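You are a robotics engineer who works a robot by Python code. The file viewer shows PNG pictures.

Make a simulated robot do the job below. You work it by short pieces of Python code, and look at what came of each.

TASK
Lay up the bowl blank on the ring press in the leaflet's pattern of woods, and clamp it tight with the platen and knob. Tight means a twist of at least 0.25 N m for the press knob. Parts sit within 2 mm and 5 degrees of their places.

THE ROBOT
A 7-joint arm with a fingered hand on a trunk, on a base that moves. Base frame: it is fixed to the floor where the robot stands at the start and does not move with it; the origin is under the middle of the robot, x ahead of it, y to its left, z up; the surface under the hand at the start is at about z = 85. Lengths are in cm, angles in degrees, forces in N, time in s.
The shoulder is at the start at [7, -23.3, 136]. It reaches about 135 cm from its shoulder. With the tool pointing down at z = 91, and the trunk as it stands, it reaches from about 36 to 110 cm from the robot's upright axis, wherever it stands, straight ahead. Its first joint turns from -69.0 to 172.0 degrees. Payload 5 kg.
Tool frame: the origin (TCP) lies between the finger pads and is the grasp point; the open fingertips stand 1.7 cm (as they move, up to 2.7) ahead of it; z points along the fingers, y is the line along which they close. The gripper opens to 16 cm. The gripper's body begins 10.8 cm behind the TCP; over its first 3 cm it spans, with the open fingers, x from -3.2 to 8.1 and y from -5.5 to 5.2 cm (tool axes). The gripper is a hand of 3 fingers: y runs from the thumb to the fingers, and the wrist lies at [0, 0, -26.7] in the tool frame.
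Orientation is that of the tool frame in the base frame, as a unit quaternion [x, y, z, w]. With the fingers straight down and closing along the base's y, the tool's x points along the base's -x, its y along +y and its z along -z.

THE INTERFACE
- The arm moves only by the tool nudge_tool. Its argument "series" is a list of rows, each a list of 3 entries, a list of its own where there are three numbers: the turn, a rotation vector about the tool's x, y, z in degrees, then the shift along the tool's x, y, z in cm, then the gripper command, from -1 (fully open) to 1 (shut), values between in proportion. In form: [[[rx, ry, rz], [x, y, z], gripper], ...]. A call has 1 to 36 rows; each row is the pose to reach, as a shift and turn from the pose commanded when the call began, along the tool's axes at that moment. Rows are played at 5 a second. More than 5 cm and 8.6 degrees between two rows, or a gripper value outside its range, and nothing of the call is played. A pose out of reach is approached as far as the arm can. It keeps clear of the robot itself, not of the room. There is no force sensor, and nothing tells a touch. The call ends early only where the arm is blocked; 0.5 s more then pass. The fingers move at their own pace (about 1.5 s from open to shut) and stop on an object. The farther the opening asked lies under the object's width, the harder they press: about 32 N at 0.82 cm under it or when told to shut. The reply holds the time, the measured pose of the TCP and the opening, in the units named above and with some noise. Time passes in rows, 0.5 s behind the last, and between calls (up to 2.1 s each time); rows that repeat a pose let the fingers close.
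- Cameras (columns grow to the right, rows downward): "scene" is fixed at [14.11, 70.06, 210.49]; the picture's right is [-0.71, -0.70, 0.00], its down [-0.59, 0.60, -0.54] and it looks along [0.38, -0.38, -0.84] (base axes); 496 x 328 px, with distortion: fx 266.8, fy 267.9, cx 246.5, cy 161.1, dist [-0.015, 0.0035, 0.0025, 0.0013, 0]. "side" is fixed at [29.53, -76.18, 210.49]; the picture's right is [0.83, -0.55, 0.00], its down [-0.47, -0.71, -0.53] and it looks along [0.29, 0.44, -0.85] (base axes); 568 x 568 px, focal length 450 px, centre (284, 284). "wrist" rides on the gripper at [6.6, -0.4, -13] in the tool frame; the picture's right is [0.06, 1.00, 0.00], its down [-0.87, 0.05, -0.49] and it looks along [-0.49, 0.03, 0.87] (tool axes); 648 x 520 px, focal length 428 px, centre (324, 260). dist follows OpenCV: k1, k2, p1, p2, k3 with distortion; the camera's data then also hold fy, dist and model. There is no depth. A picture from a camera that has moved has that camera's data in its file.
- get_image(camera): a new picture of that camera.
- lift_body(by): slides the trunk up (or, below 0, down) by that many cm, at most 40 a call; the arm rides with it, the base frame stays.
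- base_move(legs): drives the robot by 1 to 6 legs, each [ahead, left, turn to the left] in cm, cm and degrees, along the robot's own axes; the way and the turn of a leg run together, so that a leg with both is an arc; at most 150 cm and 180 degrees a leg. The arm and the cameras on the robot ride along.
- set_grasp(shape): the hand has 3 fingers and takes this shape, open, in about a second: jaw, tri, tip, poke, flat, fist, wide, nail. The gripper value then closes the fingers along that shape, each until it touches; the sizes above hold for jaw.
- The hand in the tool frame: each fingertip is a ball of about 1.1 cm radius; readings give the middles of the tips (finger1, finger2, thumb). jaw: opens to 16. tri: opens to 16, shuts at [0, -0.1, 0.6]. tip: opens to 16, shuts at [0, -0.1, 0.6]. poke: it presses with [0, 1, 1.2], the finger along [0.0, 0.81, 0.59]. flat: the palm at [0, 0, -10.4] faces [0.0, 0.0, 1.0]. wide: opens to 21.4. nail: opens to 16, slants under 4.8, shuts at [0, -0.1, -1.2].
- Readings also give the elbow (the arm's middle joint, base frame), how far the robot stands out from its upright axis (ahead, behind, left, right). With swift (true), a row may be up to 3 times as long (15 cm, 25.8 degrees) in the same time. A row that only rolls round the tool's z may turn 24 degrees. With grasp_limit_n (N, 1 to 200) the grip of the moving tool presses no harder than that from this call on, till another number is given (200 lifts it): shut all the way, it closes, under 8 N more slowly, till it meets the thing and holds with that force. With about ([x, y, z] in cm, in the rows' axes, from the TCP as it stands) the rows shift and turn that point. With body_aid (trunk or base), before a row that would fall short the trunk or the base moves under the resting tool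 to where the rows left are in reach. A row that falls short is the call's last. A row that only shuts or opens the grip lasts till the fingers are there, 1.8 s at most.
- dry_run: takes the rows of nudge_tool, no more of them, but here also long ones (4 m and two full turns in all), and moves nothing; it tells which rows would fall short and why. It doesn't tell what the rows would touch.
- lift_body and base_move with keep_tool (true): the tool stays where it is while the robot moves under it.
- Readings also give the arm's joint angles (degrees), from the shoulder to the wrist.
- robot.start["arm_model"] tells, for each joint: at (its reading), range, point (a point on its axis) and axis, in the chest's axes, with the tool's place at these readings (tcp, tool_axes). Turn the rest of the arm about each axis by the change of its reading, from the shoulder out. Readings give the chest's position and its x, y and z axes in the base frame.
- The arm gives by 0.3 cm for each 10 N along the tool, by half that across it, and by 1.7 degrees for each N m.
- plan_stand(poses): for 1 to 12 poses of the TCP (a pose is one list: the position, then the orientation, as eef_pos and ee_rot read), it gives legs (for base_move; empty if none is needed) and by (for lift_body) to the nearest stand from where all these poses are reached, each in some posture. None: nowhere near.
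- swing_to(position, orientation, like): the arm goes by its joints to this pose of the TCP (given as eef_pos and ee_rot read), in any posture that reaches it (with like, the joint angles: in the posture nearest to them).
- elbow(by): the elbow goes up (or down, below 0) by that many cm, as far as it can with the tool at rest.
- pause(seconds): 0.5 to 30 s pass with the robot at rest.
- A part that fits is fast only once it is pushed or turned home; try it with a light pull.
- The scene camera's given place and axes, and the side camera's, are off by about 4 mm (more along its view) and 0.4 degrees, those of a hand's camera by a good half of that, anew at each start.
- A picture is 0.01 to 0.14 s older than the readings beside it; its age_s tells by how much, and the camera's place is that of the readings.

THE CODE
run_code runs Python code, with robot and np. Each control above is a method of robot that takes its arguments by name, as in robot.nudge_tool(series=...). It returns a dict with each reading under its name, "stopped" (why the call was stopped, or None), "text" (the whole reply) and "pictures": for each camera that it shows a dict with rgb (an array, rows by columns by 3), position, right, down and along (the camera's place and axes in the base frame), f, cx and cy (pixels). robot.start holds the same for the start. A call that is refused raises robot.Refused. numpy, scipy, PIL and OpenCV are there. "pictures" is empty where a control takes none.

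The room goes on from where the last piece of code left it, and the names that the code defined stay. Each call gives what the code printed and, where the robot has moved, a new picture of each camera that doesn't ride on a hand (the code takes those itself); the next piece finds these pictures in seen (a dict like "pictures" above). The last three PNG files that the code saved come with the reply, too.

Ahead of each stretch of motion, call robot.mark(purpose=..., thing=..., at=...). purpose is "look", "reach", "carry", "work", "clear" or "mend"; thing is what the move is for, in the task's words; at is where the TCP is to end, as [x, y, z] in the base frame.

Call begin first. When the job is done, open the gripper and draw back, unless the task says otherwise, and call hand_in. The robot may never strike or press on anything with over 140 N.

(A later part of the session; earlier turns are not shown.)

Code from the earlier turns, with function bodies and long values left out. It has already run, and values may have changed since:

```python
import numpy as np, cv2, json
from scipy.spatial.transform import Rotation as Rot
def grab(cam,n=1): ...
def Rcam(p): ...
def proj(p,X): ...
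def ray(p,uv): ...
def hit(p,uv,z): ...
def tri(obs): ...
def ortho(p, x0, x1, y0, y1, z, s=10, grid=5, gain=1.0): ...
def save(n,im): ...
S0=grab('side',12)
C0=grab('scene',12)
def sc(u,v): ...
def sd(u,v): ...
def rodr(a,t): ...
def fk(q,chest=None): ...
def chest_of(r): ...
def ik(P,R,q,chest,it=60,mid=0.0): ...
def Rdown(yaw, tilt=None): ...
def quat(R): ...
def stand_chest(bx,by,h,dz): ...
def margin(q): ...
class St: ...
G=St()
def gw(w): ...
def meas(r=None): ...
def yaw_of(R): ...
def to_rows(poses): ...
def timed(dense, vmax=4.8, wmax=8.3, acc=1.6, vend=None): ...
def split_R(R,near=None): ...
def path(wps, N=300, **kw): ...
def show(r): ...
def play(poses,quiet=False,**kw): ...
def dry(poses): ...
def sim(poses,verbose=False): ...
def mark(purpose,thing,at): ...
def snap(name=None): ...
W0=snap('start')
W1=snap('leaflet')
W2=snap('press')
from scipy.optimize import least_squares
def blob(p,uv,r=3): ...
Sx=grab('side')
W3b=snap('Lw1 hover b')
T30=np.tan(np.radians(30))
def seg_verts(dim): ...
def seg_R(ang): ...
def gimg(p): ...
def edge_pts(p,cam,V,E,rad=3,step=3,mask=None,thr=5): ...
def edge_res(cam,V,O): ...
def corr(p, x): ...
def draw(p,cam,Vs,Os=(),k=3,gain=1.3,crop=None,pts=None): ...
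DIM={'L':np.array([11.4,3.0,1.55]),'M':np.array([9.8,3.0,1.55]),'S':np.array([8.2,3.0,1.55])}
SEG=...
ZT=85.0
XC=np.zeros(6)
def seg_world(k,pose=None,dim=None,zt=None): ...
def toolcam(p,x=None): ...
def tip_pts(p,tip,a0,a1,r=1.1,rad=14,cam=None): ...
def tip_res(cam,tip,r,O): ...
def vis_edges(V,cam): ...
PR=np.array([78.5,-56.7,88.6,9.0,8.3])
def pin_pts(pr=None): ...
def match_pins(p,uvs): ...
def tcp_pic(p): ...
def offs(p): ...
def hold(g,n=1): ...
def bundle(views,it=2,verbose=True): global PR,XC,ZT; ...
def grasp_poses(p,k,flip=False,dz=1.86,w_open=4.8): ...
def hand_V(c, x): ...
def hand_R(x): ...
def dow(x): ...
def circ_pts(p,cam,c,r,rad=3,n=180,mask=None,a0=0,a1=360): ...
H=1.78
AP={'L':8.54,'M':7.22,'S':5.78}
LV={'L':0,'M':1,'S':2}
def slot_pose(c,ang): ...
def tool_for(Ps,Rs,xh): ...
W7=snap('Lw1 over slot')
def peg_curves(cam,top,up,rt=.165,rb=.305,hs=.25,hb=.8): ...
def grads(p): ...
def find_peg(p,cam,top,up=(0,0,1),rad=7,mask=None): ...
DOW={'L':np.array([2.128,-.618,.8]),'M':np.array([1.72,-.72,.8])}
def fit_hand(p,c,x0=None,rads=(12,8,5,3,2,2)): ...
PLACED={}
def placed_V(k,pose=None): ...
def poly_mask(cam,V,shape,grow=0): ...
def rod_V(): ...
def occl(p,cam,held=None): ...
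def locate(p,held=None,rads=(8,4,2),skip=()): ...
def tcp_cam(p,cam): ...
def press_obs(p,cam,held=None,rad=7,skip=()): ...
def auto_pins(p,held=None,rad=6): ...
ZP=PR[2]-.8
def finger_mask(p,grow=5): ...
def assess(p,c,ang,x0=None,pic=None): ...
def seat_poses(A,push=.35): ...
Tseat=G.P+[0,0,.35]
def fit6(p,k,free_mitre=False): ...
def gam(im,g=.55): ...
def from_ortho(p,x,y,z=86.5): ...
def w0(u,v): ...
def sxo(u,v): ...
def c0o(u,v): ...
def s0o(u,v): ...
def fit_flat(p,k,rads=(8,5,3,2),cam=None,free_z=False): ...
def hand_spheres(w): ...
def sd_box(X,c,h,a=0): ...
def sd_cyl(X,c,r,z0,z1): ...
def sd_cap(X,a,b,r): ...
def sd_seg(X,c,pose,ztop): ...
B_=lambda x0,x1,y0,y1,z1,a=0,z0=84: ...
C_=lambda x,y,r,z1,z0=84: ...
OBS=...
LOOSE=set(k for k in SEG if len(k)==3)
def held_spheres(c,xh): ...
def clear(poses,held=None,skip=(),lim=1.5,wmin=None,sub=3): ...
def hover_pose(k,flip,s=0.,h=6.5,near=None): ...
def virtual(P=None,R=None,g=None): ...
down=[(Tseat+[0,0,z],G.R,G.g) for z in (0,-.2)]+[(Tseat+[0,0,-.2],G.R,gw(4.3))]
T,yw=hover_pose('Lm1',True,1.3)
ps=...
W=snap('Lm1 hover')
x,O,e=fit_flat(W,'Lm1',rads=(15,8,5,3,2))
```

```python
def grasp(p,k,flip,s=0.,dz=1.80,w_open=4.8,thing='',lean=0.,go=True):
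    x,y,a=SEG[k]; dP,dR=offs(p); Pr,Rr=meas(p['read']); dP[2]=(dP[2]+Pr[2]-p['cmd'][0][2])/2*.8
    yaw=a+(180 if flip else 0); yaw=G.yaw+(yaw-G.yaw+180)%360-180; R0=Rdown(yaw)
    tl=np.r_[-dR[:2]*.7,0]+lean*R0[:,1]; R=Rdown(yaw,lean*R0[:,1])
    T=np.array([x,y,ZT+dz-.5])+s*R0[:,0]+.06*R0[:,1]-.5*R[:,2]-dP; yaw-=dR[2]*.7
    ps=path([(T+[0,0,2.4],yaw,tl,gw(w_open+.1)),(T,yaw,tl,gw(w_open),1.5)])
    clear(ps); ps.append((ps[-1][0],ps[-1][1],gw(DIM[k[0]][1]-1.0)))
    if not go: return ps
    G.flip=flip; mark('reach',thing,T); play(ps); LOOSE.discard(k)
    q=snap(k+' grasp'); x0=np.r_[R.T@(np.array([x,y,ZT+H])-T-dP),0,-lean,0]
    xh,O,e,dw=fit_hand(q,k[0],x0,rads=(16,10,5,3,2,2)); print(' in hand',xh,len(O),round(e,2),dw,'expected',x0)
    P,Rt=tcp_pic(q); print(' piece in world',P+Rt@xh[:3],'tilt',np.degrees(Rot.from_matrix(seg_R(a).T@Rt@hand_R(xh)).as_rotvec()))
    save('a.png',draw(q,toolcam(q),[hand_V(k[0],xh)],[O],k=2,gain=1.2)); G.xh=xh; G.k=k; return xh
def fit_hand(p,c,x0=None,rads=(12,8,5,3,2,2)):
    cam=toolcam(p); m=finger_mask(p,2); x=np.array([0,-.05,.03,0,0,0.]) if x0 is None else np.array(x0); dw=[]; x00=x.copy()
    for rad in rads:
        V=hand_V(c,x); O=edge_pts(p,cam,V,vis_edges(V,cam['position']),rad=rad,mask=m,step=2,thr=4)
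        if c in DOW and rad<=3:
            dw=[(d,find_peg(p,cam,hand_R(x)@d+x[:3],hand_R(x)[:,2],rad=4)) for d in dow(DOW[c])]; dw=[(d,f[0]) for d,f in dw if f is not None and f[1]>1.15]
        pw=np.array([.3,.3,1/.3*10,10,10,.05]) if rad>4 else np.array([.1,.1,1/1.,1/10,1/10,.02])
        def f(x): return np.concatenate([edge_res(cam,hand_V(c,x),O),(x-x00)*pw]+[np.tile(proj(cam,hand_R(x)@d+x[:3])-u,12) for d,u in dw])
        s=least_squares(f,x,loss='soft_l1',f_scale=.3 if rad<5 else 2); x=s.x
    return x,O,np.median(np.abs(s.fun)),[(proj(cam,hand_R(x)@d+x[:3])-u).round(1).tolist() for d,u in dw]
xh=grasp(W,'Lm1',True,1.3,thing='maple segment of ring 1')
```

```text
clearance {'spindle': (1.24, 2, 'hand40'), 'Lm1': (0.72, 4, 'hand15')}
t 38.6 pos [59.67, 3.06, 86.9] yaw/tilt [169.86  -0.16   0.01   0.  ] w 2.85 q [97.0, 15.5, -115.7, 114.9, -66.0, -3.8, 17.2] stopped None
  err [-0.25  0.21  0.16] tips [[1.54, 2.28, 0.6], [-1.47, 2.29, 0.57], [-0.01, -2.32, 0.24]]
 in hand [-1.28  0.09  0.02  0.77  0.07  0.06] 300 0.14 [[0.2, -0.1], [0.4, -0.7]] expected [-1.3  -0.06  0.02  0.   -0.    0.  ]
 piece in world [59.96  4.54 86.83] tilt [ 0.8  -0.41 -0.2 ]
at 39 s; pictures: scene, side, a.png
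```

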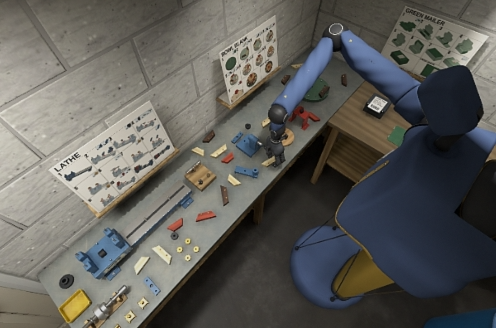

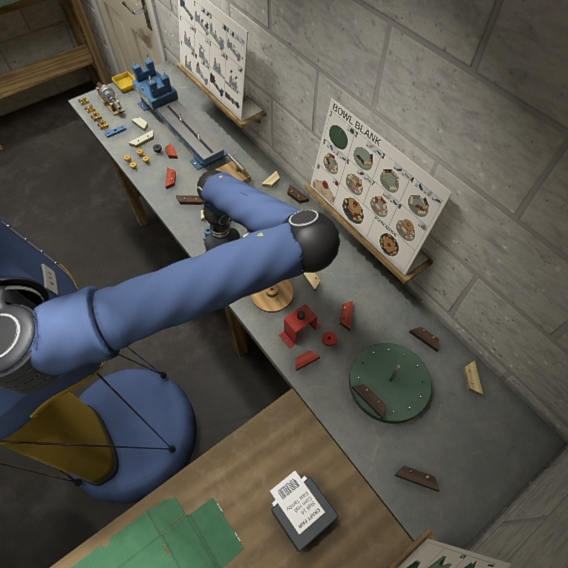

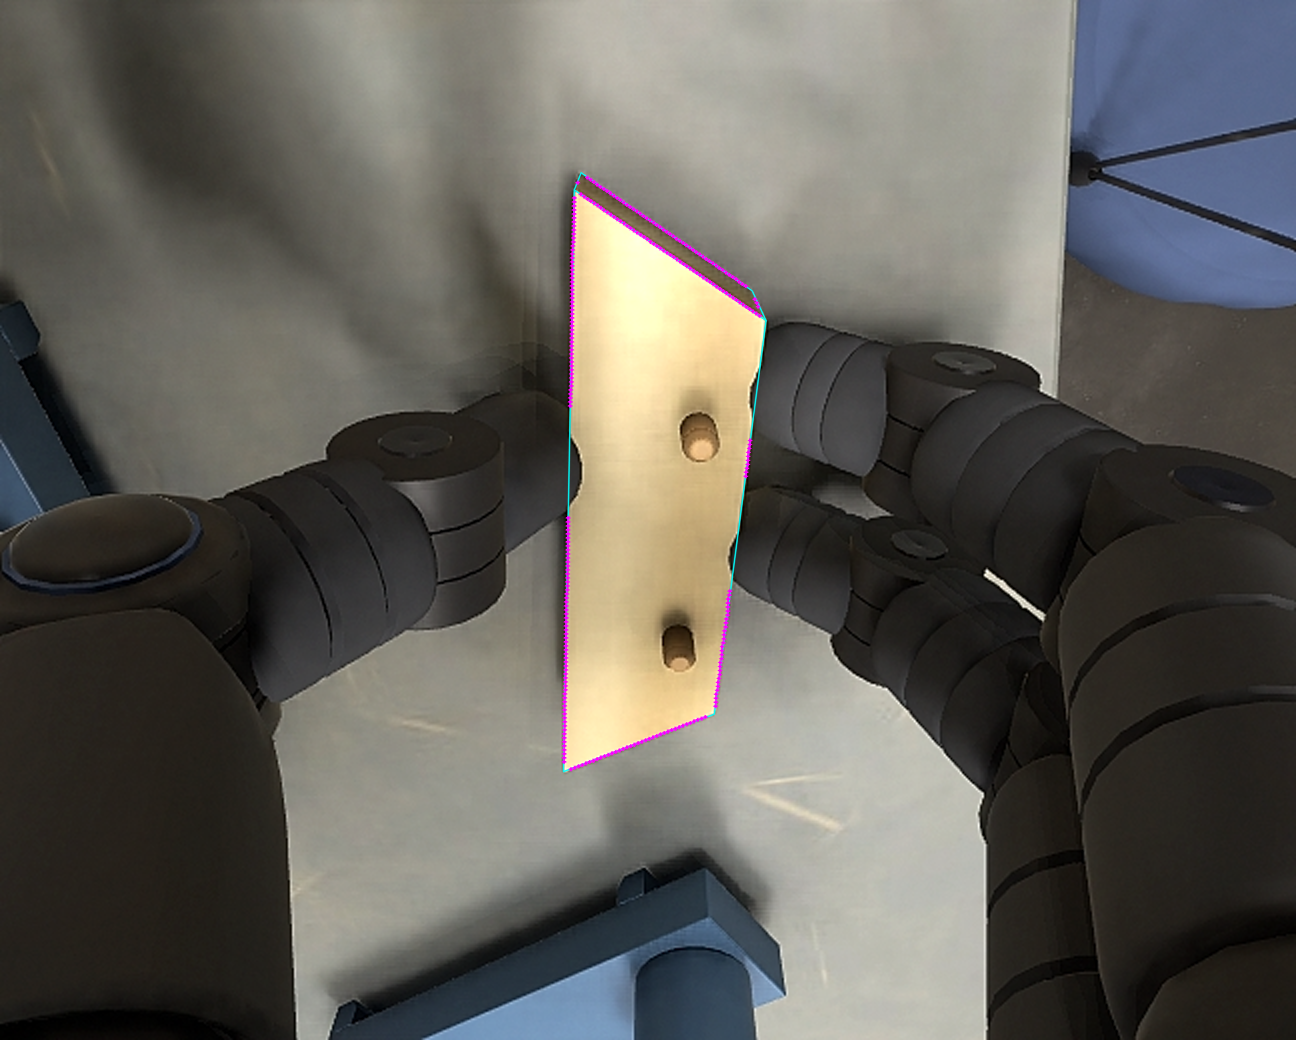

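```python
AP['L']=8.50; BIAS=np.array([0,0,0,.8,.1,0]); OFF=np.array([0,.25,.03])
def carry_poses(ang,yaw_near,vias,h=2.35,lift=3.5,lift_d=(0,0),out=.15,over=3.0):
    c=G.k[0]; Ps,a=slot_pose(c,ang); n=seg_R(a)[:,1]; xh=G.xh-BIAS
    T,R=tool_for(Ps+[0,0,h]+out*n,seg_R(a),xh); yw,tl=split_R(R,yaw_near); T=T-OFF
    y0,t0=split_R(G.R,G.yaw); pts=[G.P+[*lift_d,lift]]+[np.array(v[:3],float) for v in vias]+[T+[0,0,over]+.3*n]
    s=np.r_[0,np.cumsum(np.linalg.norm(np.diff(pts,axis=0),axis=1))]; s/=s[-1]
    wps=[(pts[0],y0,t0,G.g,2.5)]+[(pts[i+1],(v[3] if len(v)>3 else y0+(yw-y0)*s[i+1]),t0*(1-s[i+1])+tl*s[i+1],G.g) for i,v in enumerate(vias)]+[(pts[-1],yw,tl,G.g),(T,yw,tl,G.g,2.0)]
    ps=path(wps); clear(ps,held_spheres(c,G.xh),wmin=DIM[c][1]-.2,lim=2); sim(ps); return ps,T
def carry(ang,yaw_near,vias,thing,**kw):
    ps,T=carry_poses(ang,yaw_near,vias,**kw); mark('carry',thing,T); play(ps); G.ang=ang; G.thing=thing
    G.W=snap(G.k+' over slot'); G.A=assess(G.W,G.k[0],ang,G.xh,'a.png'); return G.A
ps,T=carry_poses(60,68,[(58.5,-8,99),(59.5,-29,102),(67,-55,101)],lift_d=(-.3,-.3))
```

```text
clearance {'rod': (1.56, 20, 'hand25'), 'spindle': (1.68, 0, 'hand41'), 'Lw1': (0.85, 20, 'piece')}
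sim rows 21 min [  94.   16. -115.   84.  -84.   -3.   16.] max [ 111.   69. -106.  128.  -67.    5.   40.] end [  94.   66. -106.   84.  -78.    3.   40.] err 0.0
at 39 s; pictures: none, as the robot has not moved
```

```python
A=carry(60,68,[(58.5,-8,99),(59.5,-29,102),(67,-55,101)],'maple segment of ring 1',lift_d=(-.3,-.3))
```

```text
clearance {'rod': (1.56, 20, 'hand25'), 'spindle': (1.68, 0, 'hand41'), 'Lw1': (0.85, 20, 'piece')}
sim rows 21 min [  94.   16. -115.   84.  -84.   -3.   16.] max [ 111.   69. -106.  128.  -67.    5.   40.] end [  94.   66. -106.   84.  -78.    3.   40.] err 0.0
t 43.8 pos [74.12, -64.43, 92.09] yaw/tilt [68.21  0.    0.    0.  ] w 2.78 q [107.8, 63.9, -125.7, 87.3, -70.5, 8.2, 44.1] stopped None
  err [-0.03  0.37 -0.  ] tips [[1.54, 2.28, 0.6], [-1.47, 2.29, 0.57], [-0.01, -2.32, 0.24]]
 in hand [-1.3   0.08  0.01  1.12 -0.21 -0.04] 300 0.13 [[0.3, 0.2], [0.3, -1.1]]
 locate: shift [ 0.04 -0.02 -0.  ] turn [-0.01 -0.1   0.04] pegs [[0.3, 0.1], [0.2, 0.3], [-0.1, 0.6]] rim 0 edges {'Lw1': (132, 0.14)}
 piece - seat (along, outward, up) [0.06 0.2  2.35] turn [0.99 0.45 0.21] tcp-cmd [-0.09  0.24  0.02]
at 44 s; pictures: scene, side, a.png
```

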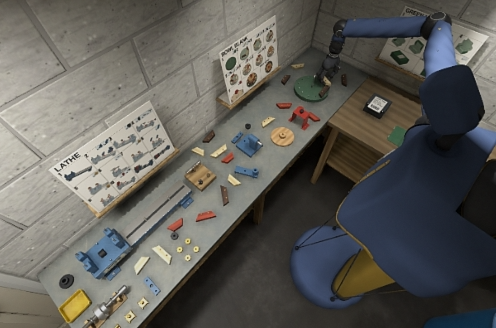

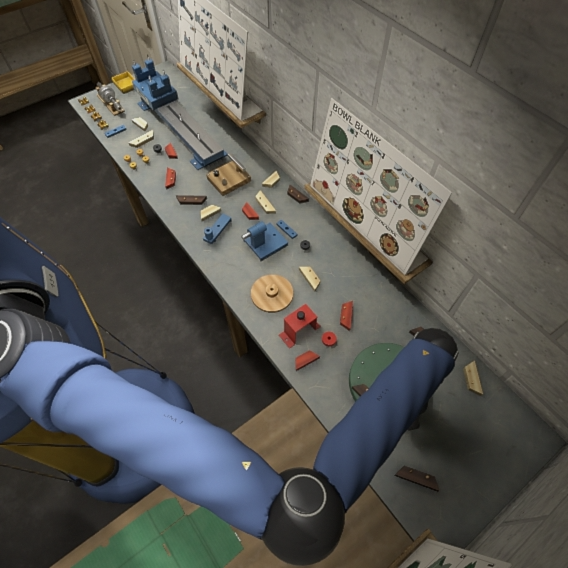

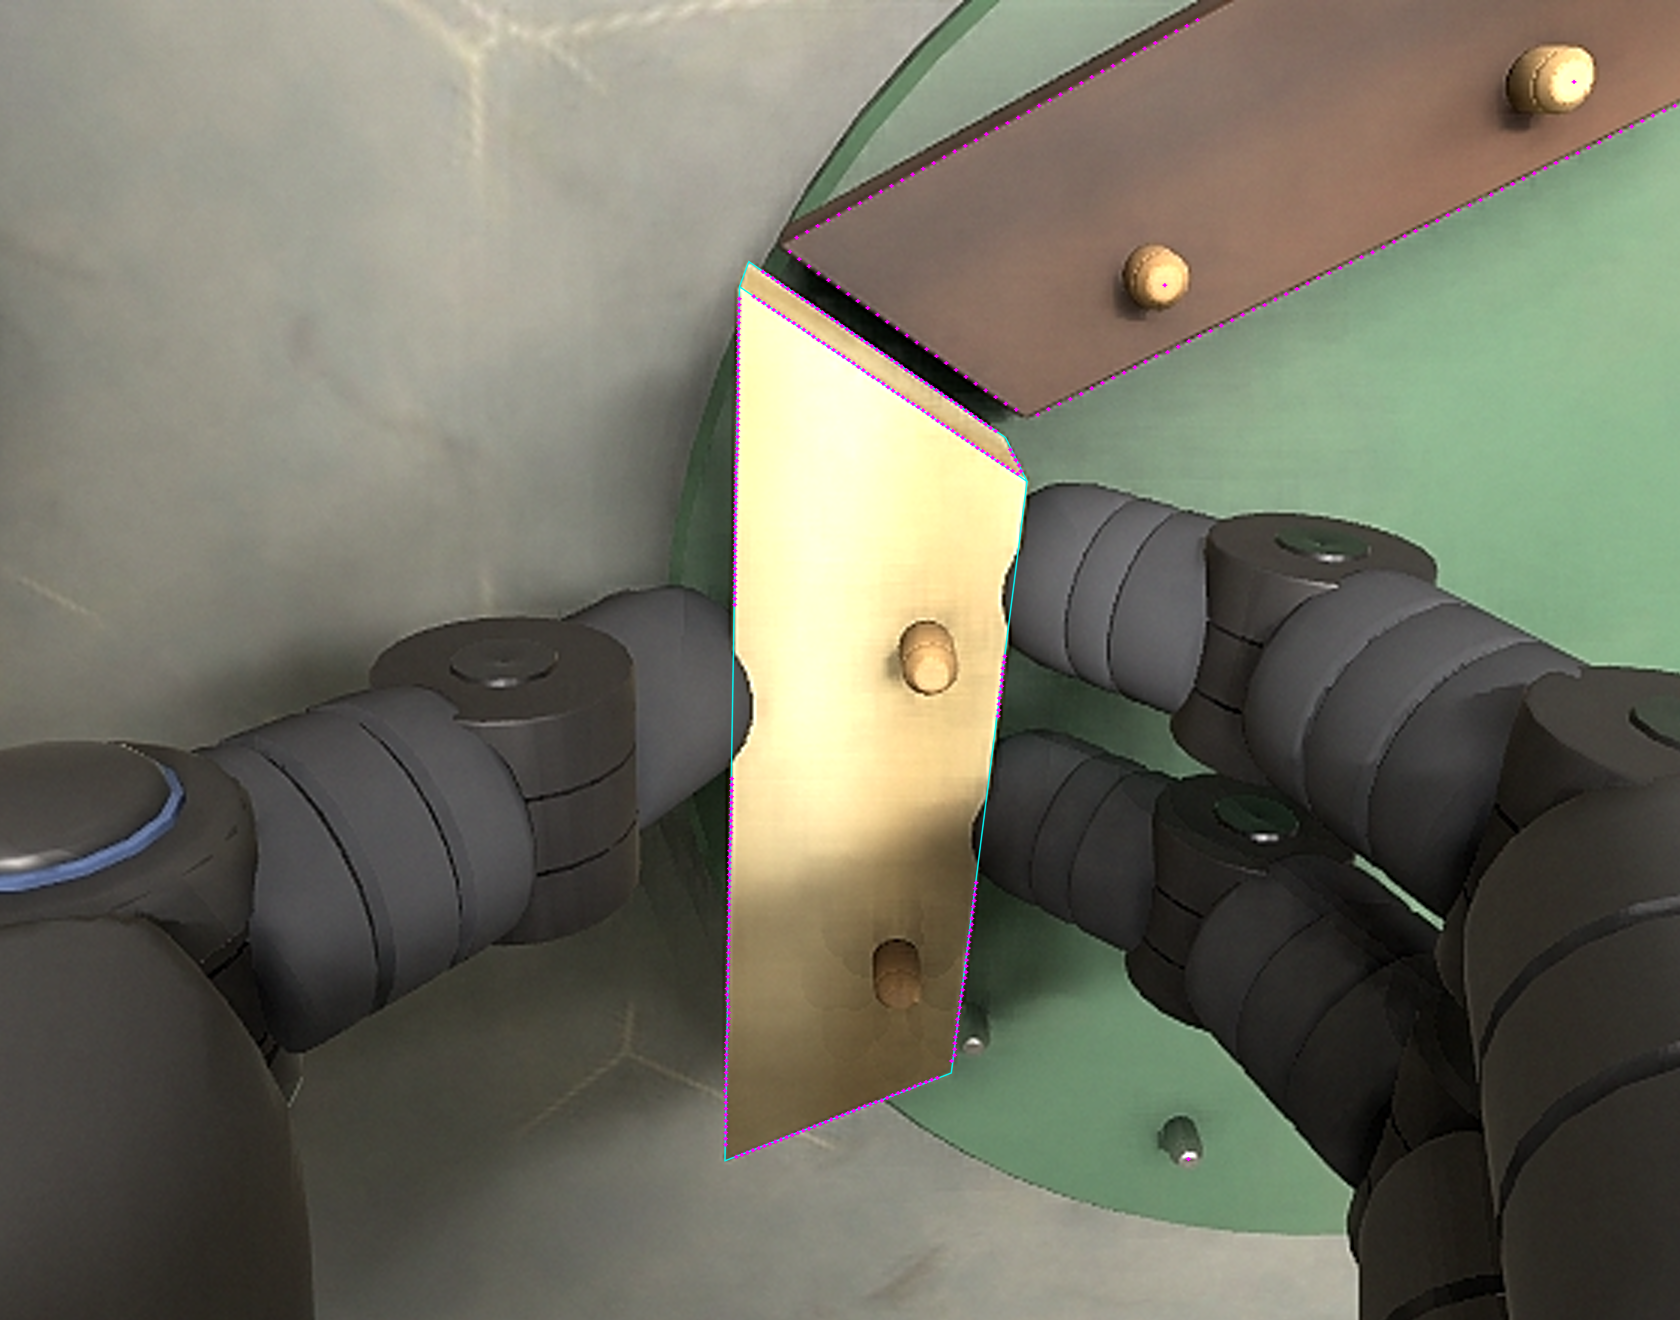

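```python
def seat(A,push=.25,pic='a.png',dz0=0.):
    n=seg_R(A['a'])[:,1]; Td,Rd=tool_for(A['Ps'],seg_R(A['a']),A['xh']-BIAS); T=G.P+(Td-A['P'])+[0,0,dz0]; R=Rd@A['R'].T@G.R; h=G.P[2]-T[2]
    ps=[(T+[0,0,z]+o*n,R,G.g) for z,o in ((2.0,.12),(1.5,.08),(1.05,.0),(.7,0),(.35,0),(0,0),(-push,0)) if z<h-.1]
    mark('carry',G.thing,T); play(ps); G.Tseat=T
    G.W=snap(G.k+' seated'); G.B=assess(G.W,G.k[0],G.ang,A['xh'],pic); return G.B
B=seat(A)
```

```text
t 45.4 pos [74.25, -64.37, 89.74] yaw/tilt [68.32  0.54  0.36  0.  ] w 2.78 q [105.3, 63.3, -125.4, 85.9, -68.7, 8.5, 43.8] stopped None
  err [-0.03  0.27  0.24] tips [[1.48, 2.2, 0.56], [-1.48, 2.28, 0.54], [0.01, -2.28, 0.4]]
 in hand [-1.31  0.07  0.01  1.66 -0.57  0.03] 295 0.3 [[0.6, -0.2], [0.5, -1.0]]
 locate: shift [-0.08  0.05  0.04] turn [-0.07 -0.    0.11] pegs [[0.6, 0.3], [-0.0, -0.1], [0.4, 0.3], [-0.1, 0.6]] rim 0 edges {'Lw1': (112, 0.22)}
 piece - seat (along, outward, up) [-0.05  0.01  0.02] turn [1.19 0.2  0.18] tcp-cmd [-0.05  0.22  0.28]
at 45 s; pictures: scene, side, a.png
```

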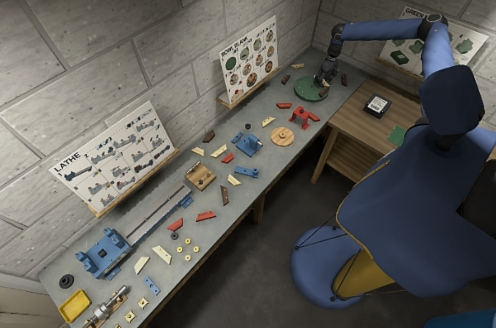

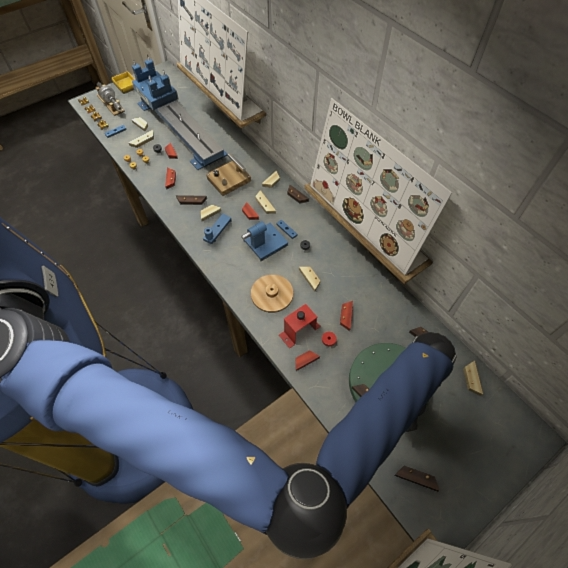

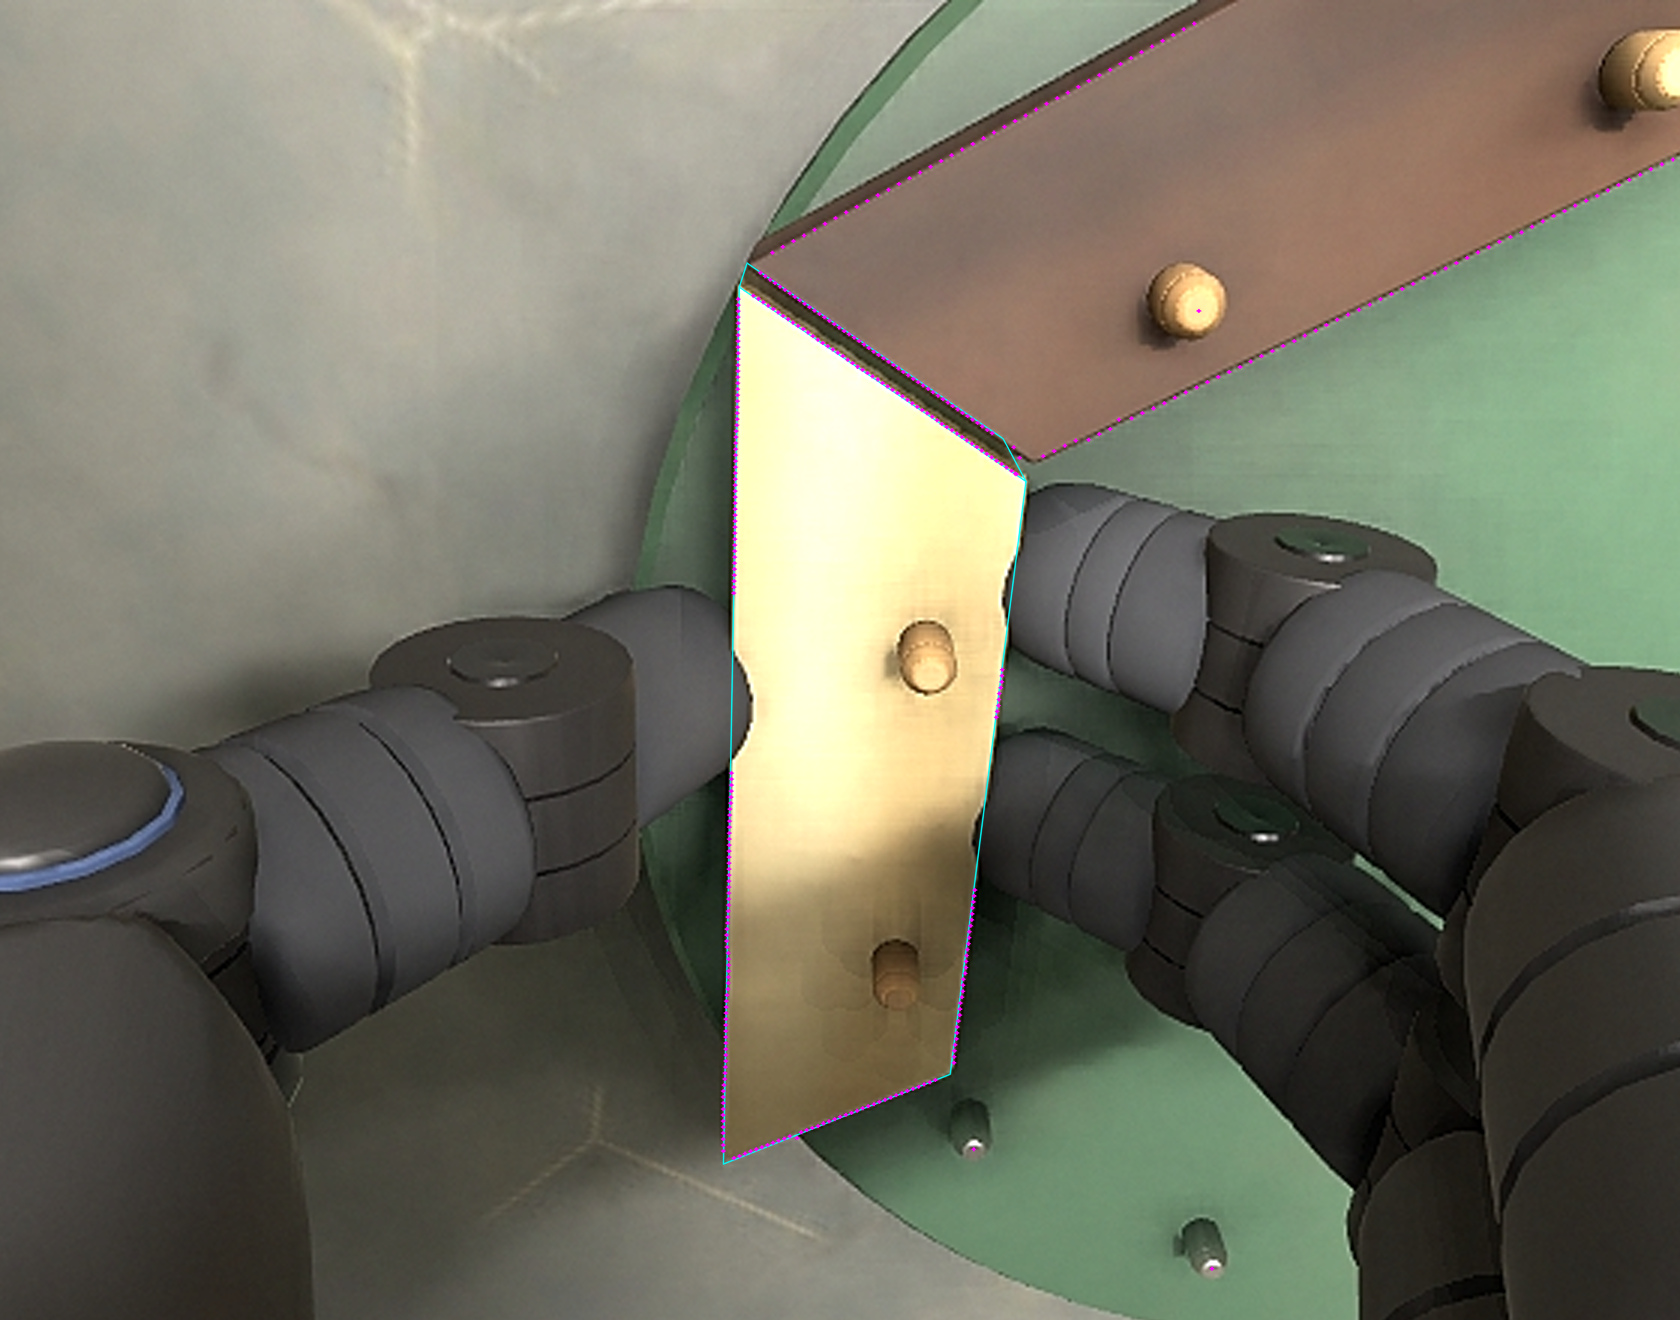

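```python
def arm_clear(Q,ch=None):
    ch=ch or chest_of(G.r); best={}
    for q in Q:
        pts=fk(q,ch)[2]; t=np.linspace(0,1,10)[:,None]; X=np.vstack([pts[1]*(1-t)+pts[3]*t,pts[3]*(1-t)+pts[4]*t]); r=np.r_[np.full(10,8.),np.linspace(8,6,10)]
        for k in('wall','rwall','leaflet','leaflet2','mailer'):
            d=(OBS[k](X)-r).min(); best[k]=min(best.get(k,99),round(float(d),1))
    print(' arm',{k:v for k,v in best.items() if v<15})
def release_poses(w_add=1.2):
    c=G.k[0]; T=G.Tseat+[0,0,-.05]
    return [(T,G.R,gw(DIM[c][1]+w_add))]
def note_placed():
    Ps,a=slot_pose(G.k[0],G.ang); PLACED[G.k]=[Ps[0],Ps[1],a]
def reach_poses(k,flip,s,yaw_near,vias,w=5.3,h=6.5,lift=3.2,lift_d=(0,0),lean=0.,w_add=1.2):
    rel=release_poses(w_add); T,yw=hover_pose(k,flip,s,h,yaw_near); T=T-OFF; tl=lean*Rdown(yw)[:,1]
    with virtual(*rel[-1]):
        y0,t0=split_R(G.R,G.yaw); pts=[G.P+[*lift_d,lift]]+[np.array(v[:3],float) for v in vias]+[T]
        s_=np.r_[0,np.cumsum(np.linalg.norm(np.diff(pts,axis=0),axis=1))]; s_/=s_[-1]
        wps=[(pts[0],y0,t0,G.g,2.5)]+[(pts[i+1],(v[3] if len(v)>3 else y0+(yw-y0)*s_[i+1]),t0*(1-s_[i+1])+tl*s_[i+1],G.g+(gw(w)-G.g)*(s_[i+1] if i else 0)) for i,v in enumerate(vias)]+[(T,yw,tl,gw(w))]
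        ps=path(wps); clear(ps,lim=2); arm_clear(sim(ps))
    return rel,ps,T
def look_at(k,pic='a.png'):
    G.W=snap(k+' hover'); x,O,e=fit_flat(G.W,k,rads=(15,8,5,3,2)); print(' found',k,x[:3],len(O),round(e,2),'was',np.round(SEG[k],2),'offs',offs(G.W)); SEG[k]=list(x[:3])
    save(pic,draw(G.W,corr(G.W,XC),[seg_world(k)],[O],k=2,gain=1.1)); return len(O),e
def reach(k,flip,s,yaw_near,vias,thing,**kw):
    rel,ps,T=reach_poses(k,flip,s,yaw_near,vias,**kw)
    mark('clear',G.thing,G.Tseat); play(rel); mark('reach',thing,T); play(ps); G.thing=thing; return look_at(k)
note_placed(); p0=slot_pose('L',0); PLACED['Lw1']=[p0[0][0],p0[0][1],p0[1]]
rel,ps,T=reach_poses('Lw2',True,0,37,[(71.5,-72,95)])
```

```text
clearance {'rod': (1.07, 0, 'hand25'), 'plate': (0.4, 0, 'hand15'), 'Lw1': (0.79, 0, 'hand0'), 'Lm1': (0.18, 0, 'hand15')}
sim rows 8 min [  95.   63. -122.   75.  -80.    4.   42.] max [ 103.   74. -105.   85.  -71.    8.   55.] end [  95.   74. -105.   75.  -80.    4.   55.] err 0.0
 arm {'rwall': 11.0, 'mailer': 5.2}
at 45 s; pictures: none, as the robot has not moved
```

```python
reach('Lw2',True,0,37,[(71.5,-72,95)],'second walnut segment of ring 1')
print(G.r['elbow']); arm_clear([G.r['joint angles']])
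```

```text
clearance {'rod': (1.07, 0, 'hand25'), 'plate': (0.4, 0, 'hand15'), 'Lw1': (0.79, 0, 'hand0'), 'Lm1': (0.18, 0, 'hand15')}
sim rows 8 min [  95.   63. -122.   75.  -80.    4.   42.] max [ 103.   74. -105.   85.  -71.    8.   55.] end [  95.   74. -105.   75.  -80.    4.   55.] err 0.0
 arm {'rwall': 11.0, 'mailer': 5.2}
t 46.1 pos [74.31, -64.4, 89.76] yaw/tilt [68.32  0.54  0.36  0.  ] w 3.22 q [105.3, 63.4, -125.4, 85.9, -68.8, 8.5, 43.7] stopped None
  err [0.03 0.24 0.06] tips [[1.44, 2.56, 0.65], [-1.58, 2.58, 0.57], [0.01, -2.66, 0.4]]
t 48.2 pos [68.14, -80.2, 93.35] yaw/tilt [36.92  0.2  -0.1   0.  ] w 5.18 q [110.2, 72.6, -126.0, 78.1, -74.6, 9.0, 58.0] stopped None
  err [-0.06  0.15  0.02] tips [[1.52, 3.67, 0.69], [-1.47, 3.75, 0.67], [0.03, -3.75, 0.56]]
 found Lw2 [ 68.16 -80.28 217.45] 150 0.23 was [ 68.2 -80.1 216.6] offs (array([-0.05,  0.11,  0.06]), array([ 0.14, -0.08,  0.26]))
[26.24, -75.91, 140.66]
 arm {'rwall': 12.1, 'mailer': 5.9}
at 48 s; pictures: scene, side, a.png
```

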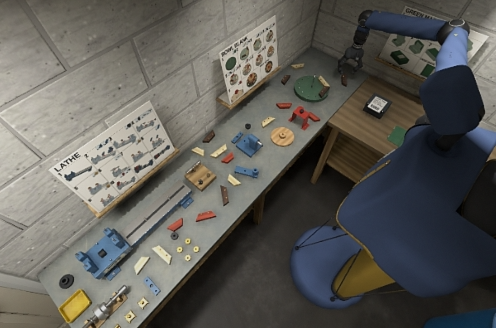

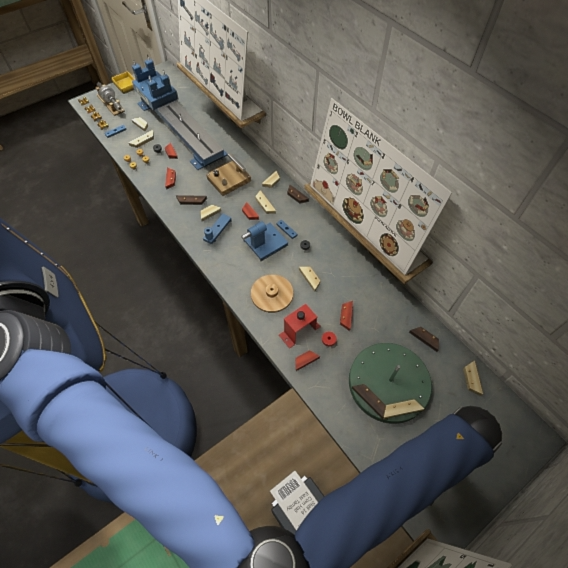

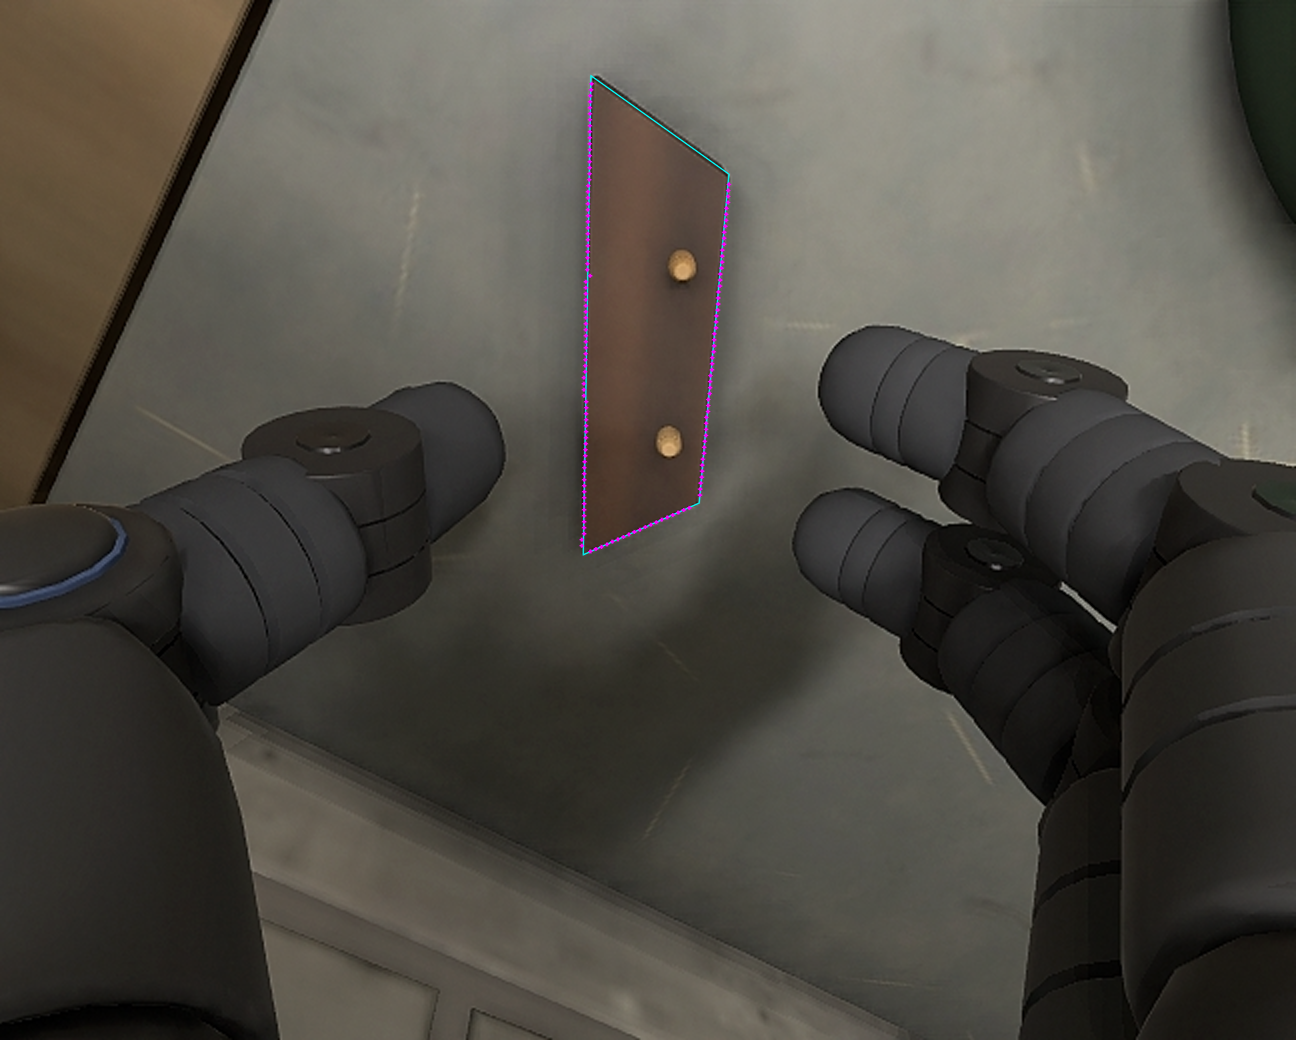

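```python
def release_poses(w_add=1.2):
    c=G.k[0]; T=G.Tseat+[0,0,-.03]
    return [(T,G.R,G.g),(T,G.R,gw(DIM[c][1]+w_add))]
xh=grasp(G.W,'Lw2',True,0,thing='second walnut segment of ring 1')
arm_clear([G.r['joint angles']])
ps,T=carry_poses(120,128,[(77,-75,95)])
```

```text
clearance {'Lw2': (0.73, 4, 'hand30')}
t 50.6 pos [68.17, -80.19, 86.8] yaw/tilt [37.38  0.2   0.15  0.  ] w 2.8 q [102.9, 71.1, -126.0, 76.2, -67.7, 9.4, 58.2] stopped None
  err [-0.09  0.16 -0.01] tips [[1.49, 2.4, 0.58], [-1.51, 2.44, 0.64], [-0.02, -2.18, 0.46]]
 in hand [-0.18  0.2  -0.02  0.48  0.64  0.23] 304 0.12 [[0.2, 0.2], [0.0, -0.1]] expected [-0.   -0.06  0.02  0.   -0.    0.  ]
 piece in world [ 68.66 -80.18  86.81] tilt [ 0.27 -0.83 -0.17]
 arm {'rwall': 12.1, 'mailer': 6.1}
 clearance {'rod': (1.76, 15, 'hand25'), 'Lm1': (0.7, 15, 'piece')}
sim rows 16 min [  93.   55. -121.   68.  -80.    6.  -25.] max [ 100.   72. -106.   75.  -70.    8.   57.] end [  93.   55. -106.   68.  -77.    6.  -25.] err 0.0
at 51 s; pictures: scene, side, a.png
```

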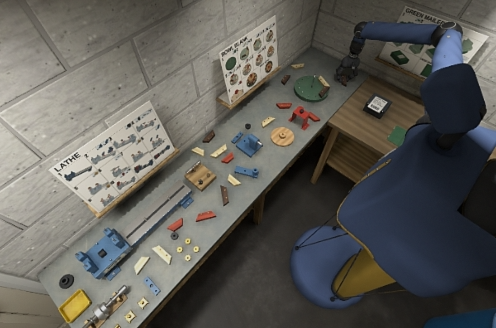

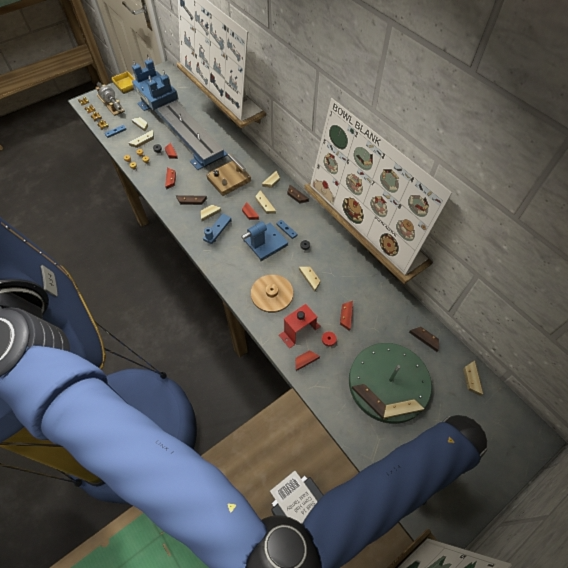

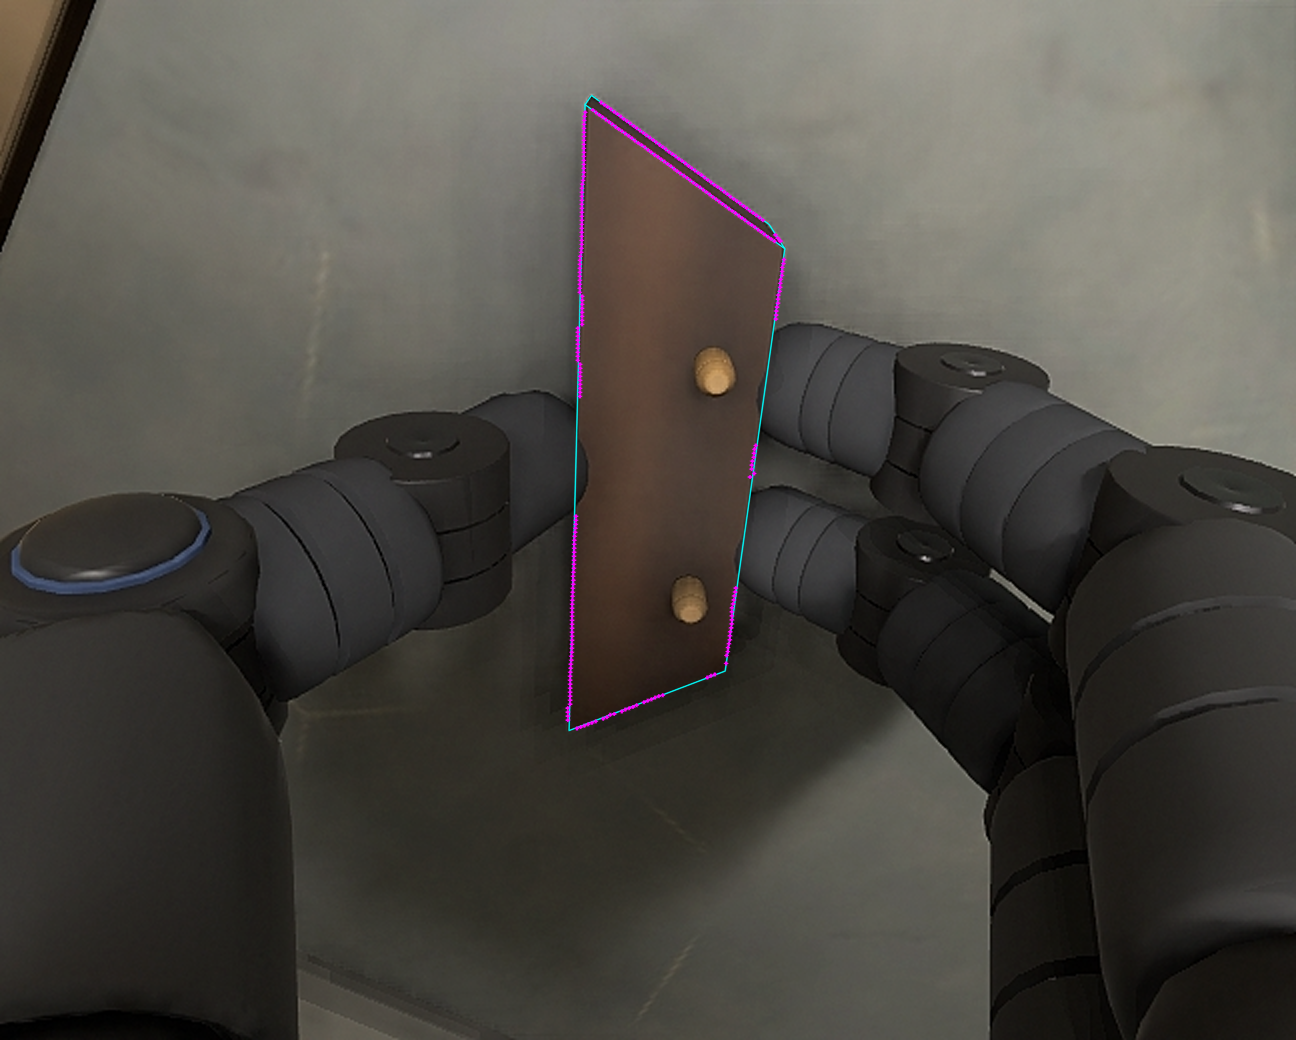

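```python
def fit_hand(p,c,x0=None,rads=(12,8,5,3,2,2),top_only=False):
    cam=toolcam(p); m=finger_mask(p,2); x=np.array([0,-.05,.03,0,0,0.]) if x0 is None else np.array(x0); dw=[]; x00=x.copy()
    for rad in rads:
        V=hand_V(c,x); E=vis_edges(V,cam['position'])
        if top_only: E=[e for e in E if e[0]<4 and e[1]<4]
        O=edge_pts(p,cam,V,E,rad=rad,mask=m,step=2,thr=4)
        if c in DOW and rad<=3:
            dw=[(d,find_peg(p,cam,hand_R(x)@d+x[:3],hand_R(x)[:,2],rad=4)) for d in dow(DOW[c])]; dw=[(d,f[0]) for d,f in dw if f is not None and f[1]>1.15]
        pw=np.array([.3,.3,1/.3*10,10,10,.05]) if rad>4 else np.array([.1,.1,1/1.,1/10,1/10,.02])
        def f(x): return np.concatenate([edge_res(cam,hand_V(c,x),O),(x-x00)*pw]+[np.tile(proj(cam,hand_R(x)@d+x[:3])-u,12) for d,u in dw])
        s=least_squares(f,x,loss='soft_l1',f_scale=.3 if rad<5 else 2); x=s.x
    return x,O,np.median(np.abs(s.fun)),[(proj(cam,hand_R(x)@d+x[:3])-u).round(1).tolist() for d,u in dw]
def assess(p,c,ang,x0=None,pic=None):
    seated='seated' in p['name']
    xh,O,e,dw=fit_hand(p,c,x0,rads=(4,3,2,2) if seated else (7,5,3,2,2),top_only=seated); print(' in hand',xh,len(O),round(e,2),dw)
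    cam,(pegs,rim,edges)=locate(p,hand_V(c,xh)); Ps,a=slot_pose(c,ang); P,R=tcp_cam(p,cam)
    err=P+R@xh[:3]-Ps; rot=np.degrees(Rot.from_matrix(seg_R(a).T@R@hand_R(xh-BIAS)).as_rotvec())
    print(' piece - seat (along, outward, up)',seg_R(a).T@err,'turn',rot,'tcp-cmd',P-p['cmd'][0])
    if pic:
        Vs=[hand_V(c,xh)@R.T+P]; save(pic,draw(p,cam,Vs,[O]+[o for k,o in edges]+[np.array([np.r_[u,u] for X,u in pegs]).reshape(-1,4)],k=2,gain=1.3,crop=(0,0,648,460)))
    sh=np.linalg.norm(cam['position']-corr(p,XC)['position'])
    return dict(xh=xh,P=P,R=R,err=seg_R(a).T@err,rot=rot,Ps=Ps,a=a,cam=cam,ok=(e<.4 and len(O)>120 and sh<.45 and (len(pegs)>=2 or len(edges)>=1) and np.abs((seg_R(a).T@err)[:2]).max()<.6 and np.abs(rot).max()<3))
A=carry(120,128,[(77,-75,95)],'second walnut segment of ring 1')
if A['ok']: B=seat(A,pic='b.png')
```

```text
clearance {'rod': (1.76, 15, 'hand25'), 'Lm1': (0.7, 15, 'piece')}
sim rows 16 min [  93.   55. -121.   68.  -80.    6.  -25.] max [ 100.   72. -106.   75.  -70.    8.   57.] end [  93.   55. -106.   68.  -77.    6.  -25.] err 0.0
t 54.2 pos [83.89, -63.96, 92.13] yaw/tilt [128.54   0.01  -0.72   0.  ] w 2.8 q [103.9, 53.8, -125.5, 72.5, -68.2, 14.2, -19.3] stopped None
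  err [-0.03  0.27  0.07] tips [[1.49, 2.4, 0.58], [-1.51, 2.44, 0.64], [-0.02, -2.18, 0.46]]
 in hand [-0.2   0.2   0.04  0.08  0.15  0.47] 320 0.18 [[-0.3, 0.2], [0.3, -0.1]]
 locate: shift [-0.1  -0.03 -0.16] turn [-0.04  0.05 -0.02] pegs [[-0.1, 0.2]] rim 0 edges {'Lm1': (83, 0.09)}
 piece - seat (along, outward, up) [0.01 0.21 2.09] turn [-0.33  0.59 -0.25] tcp-cmd [ 0.01  0.18 -0.18]
t 55.6 pos [83.72, -63.7, 89.8] yaw/tilt [128.9   -0.29  -0.22  -0.  ] w 2.8 q [102.0, 53.3, -125.4, 71.9, -67.0, 13.8, -19.5] stopped None
  err [-0.08  0.36  0.08] tips [[1.49, 2.4, 0.58], [-1.51, 2.44, 0.64], [-0.02, -2.18, 0.46]]
 in hand [-0.18  0.2   0.02  0.41  0.27  0.44] 266 0.13 [[0.0, 0.2], [0.4, -0.4]]
 locate: shift [-0.01  0.02  0.1 ] turn [-0.01 -0.06  0.06] pegs [[-0.1, -0.0], [0.1, 0.2], [0.1, 0.2]] rim 0 edges {'Lm1': (65, 0.11)}
 piece - seat (along, outward, up) [-0.07 -0.08  0.08] turn [ 0.03 -0.    0.34] tcp-cmd [0.03 0.3  0.12]
at 56 s; pictures: scene, side, a.png, b.png
```

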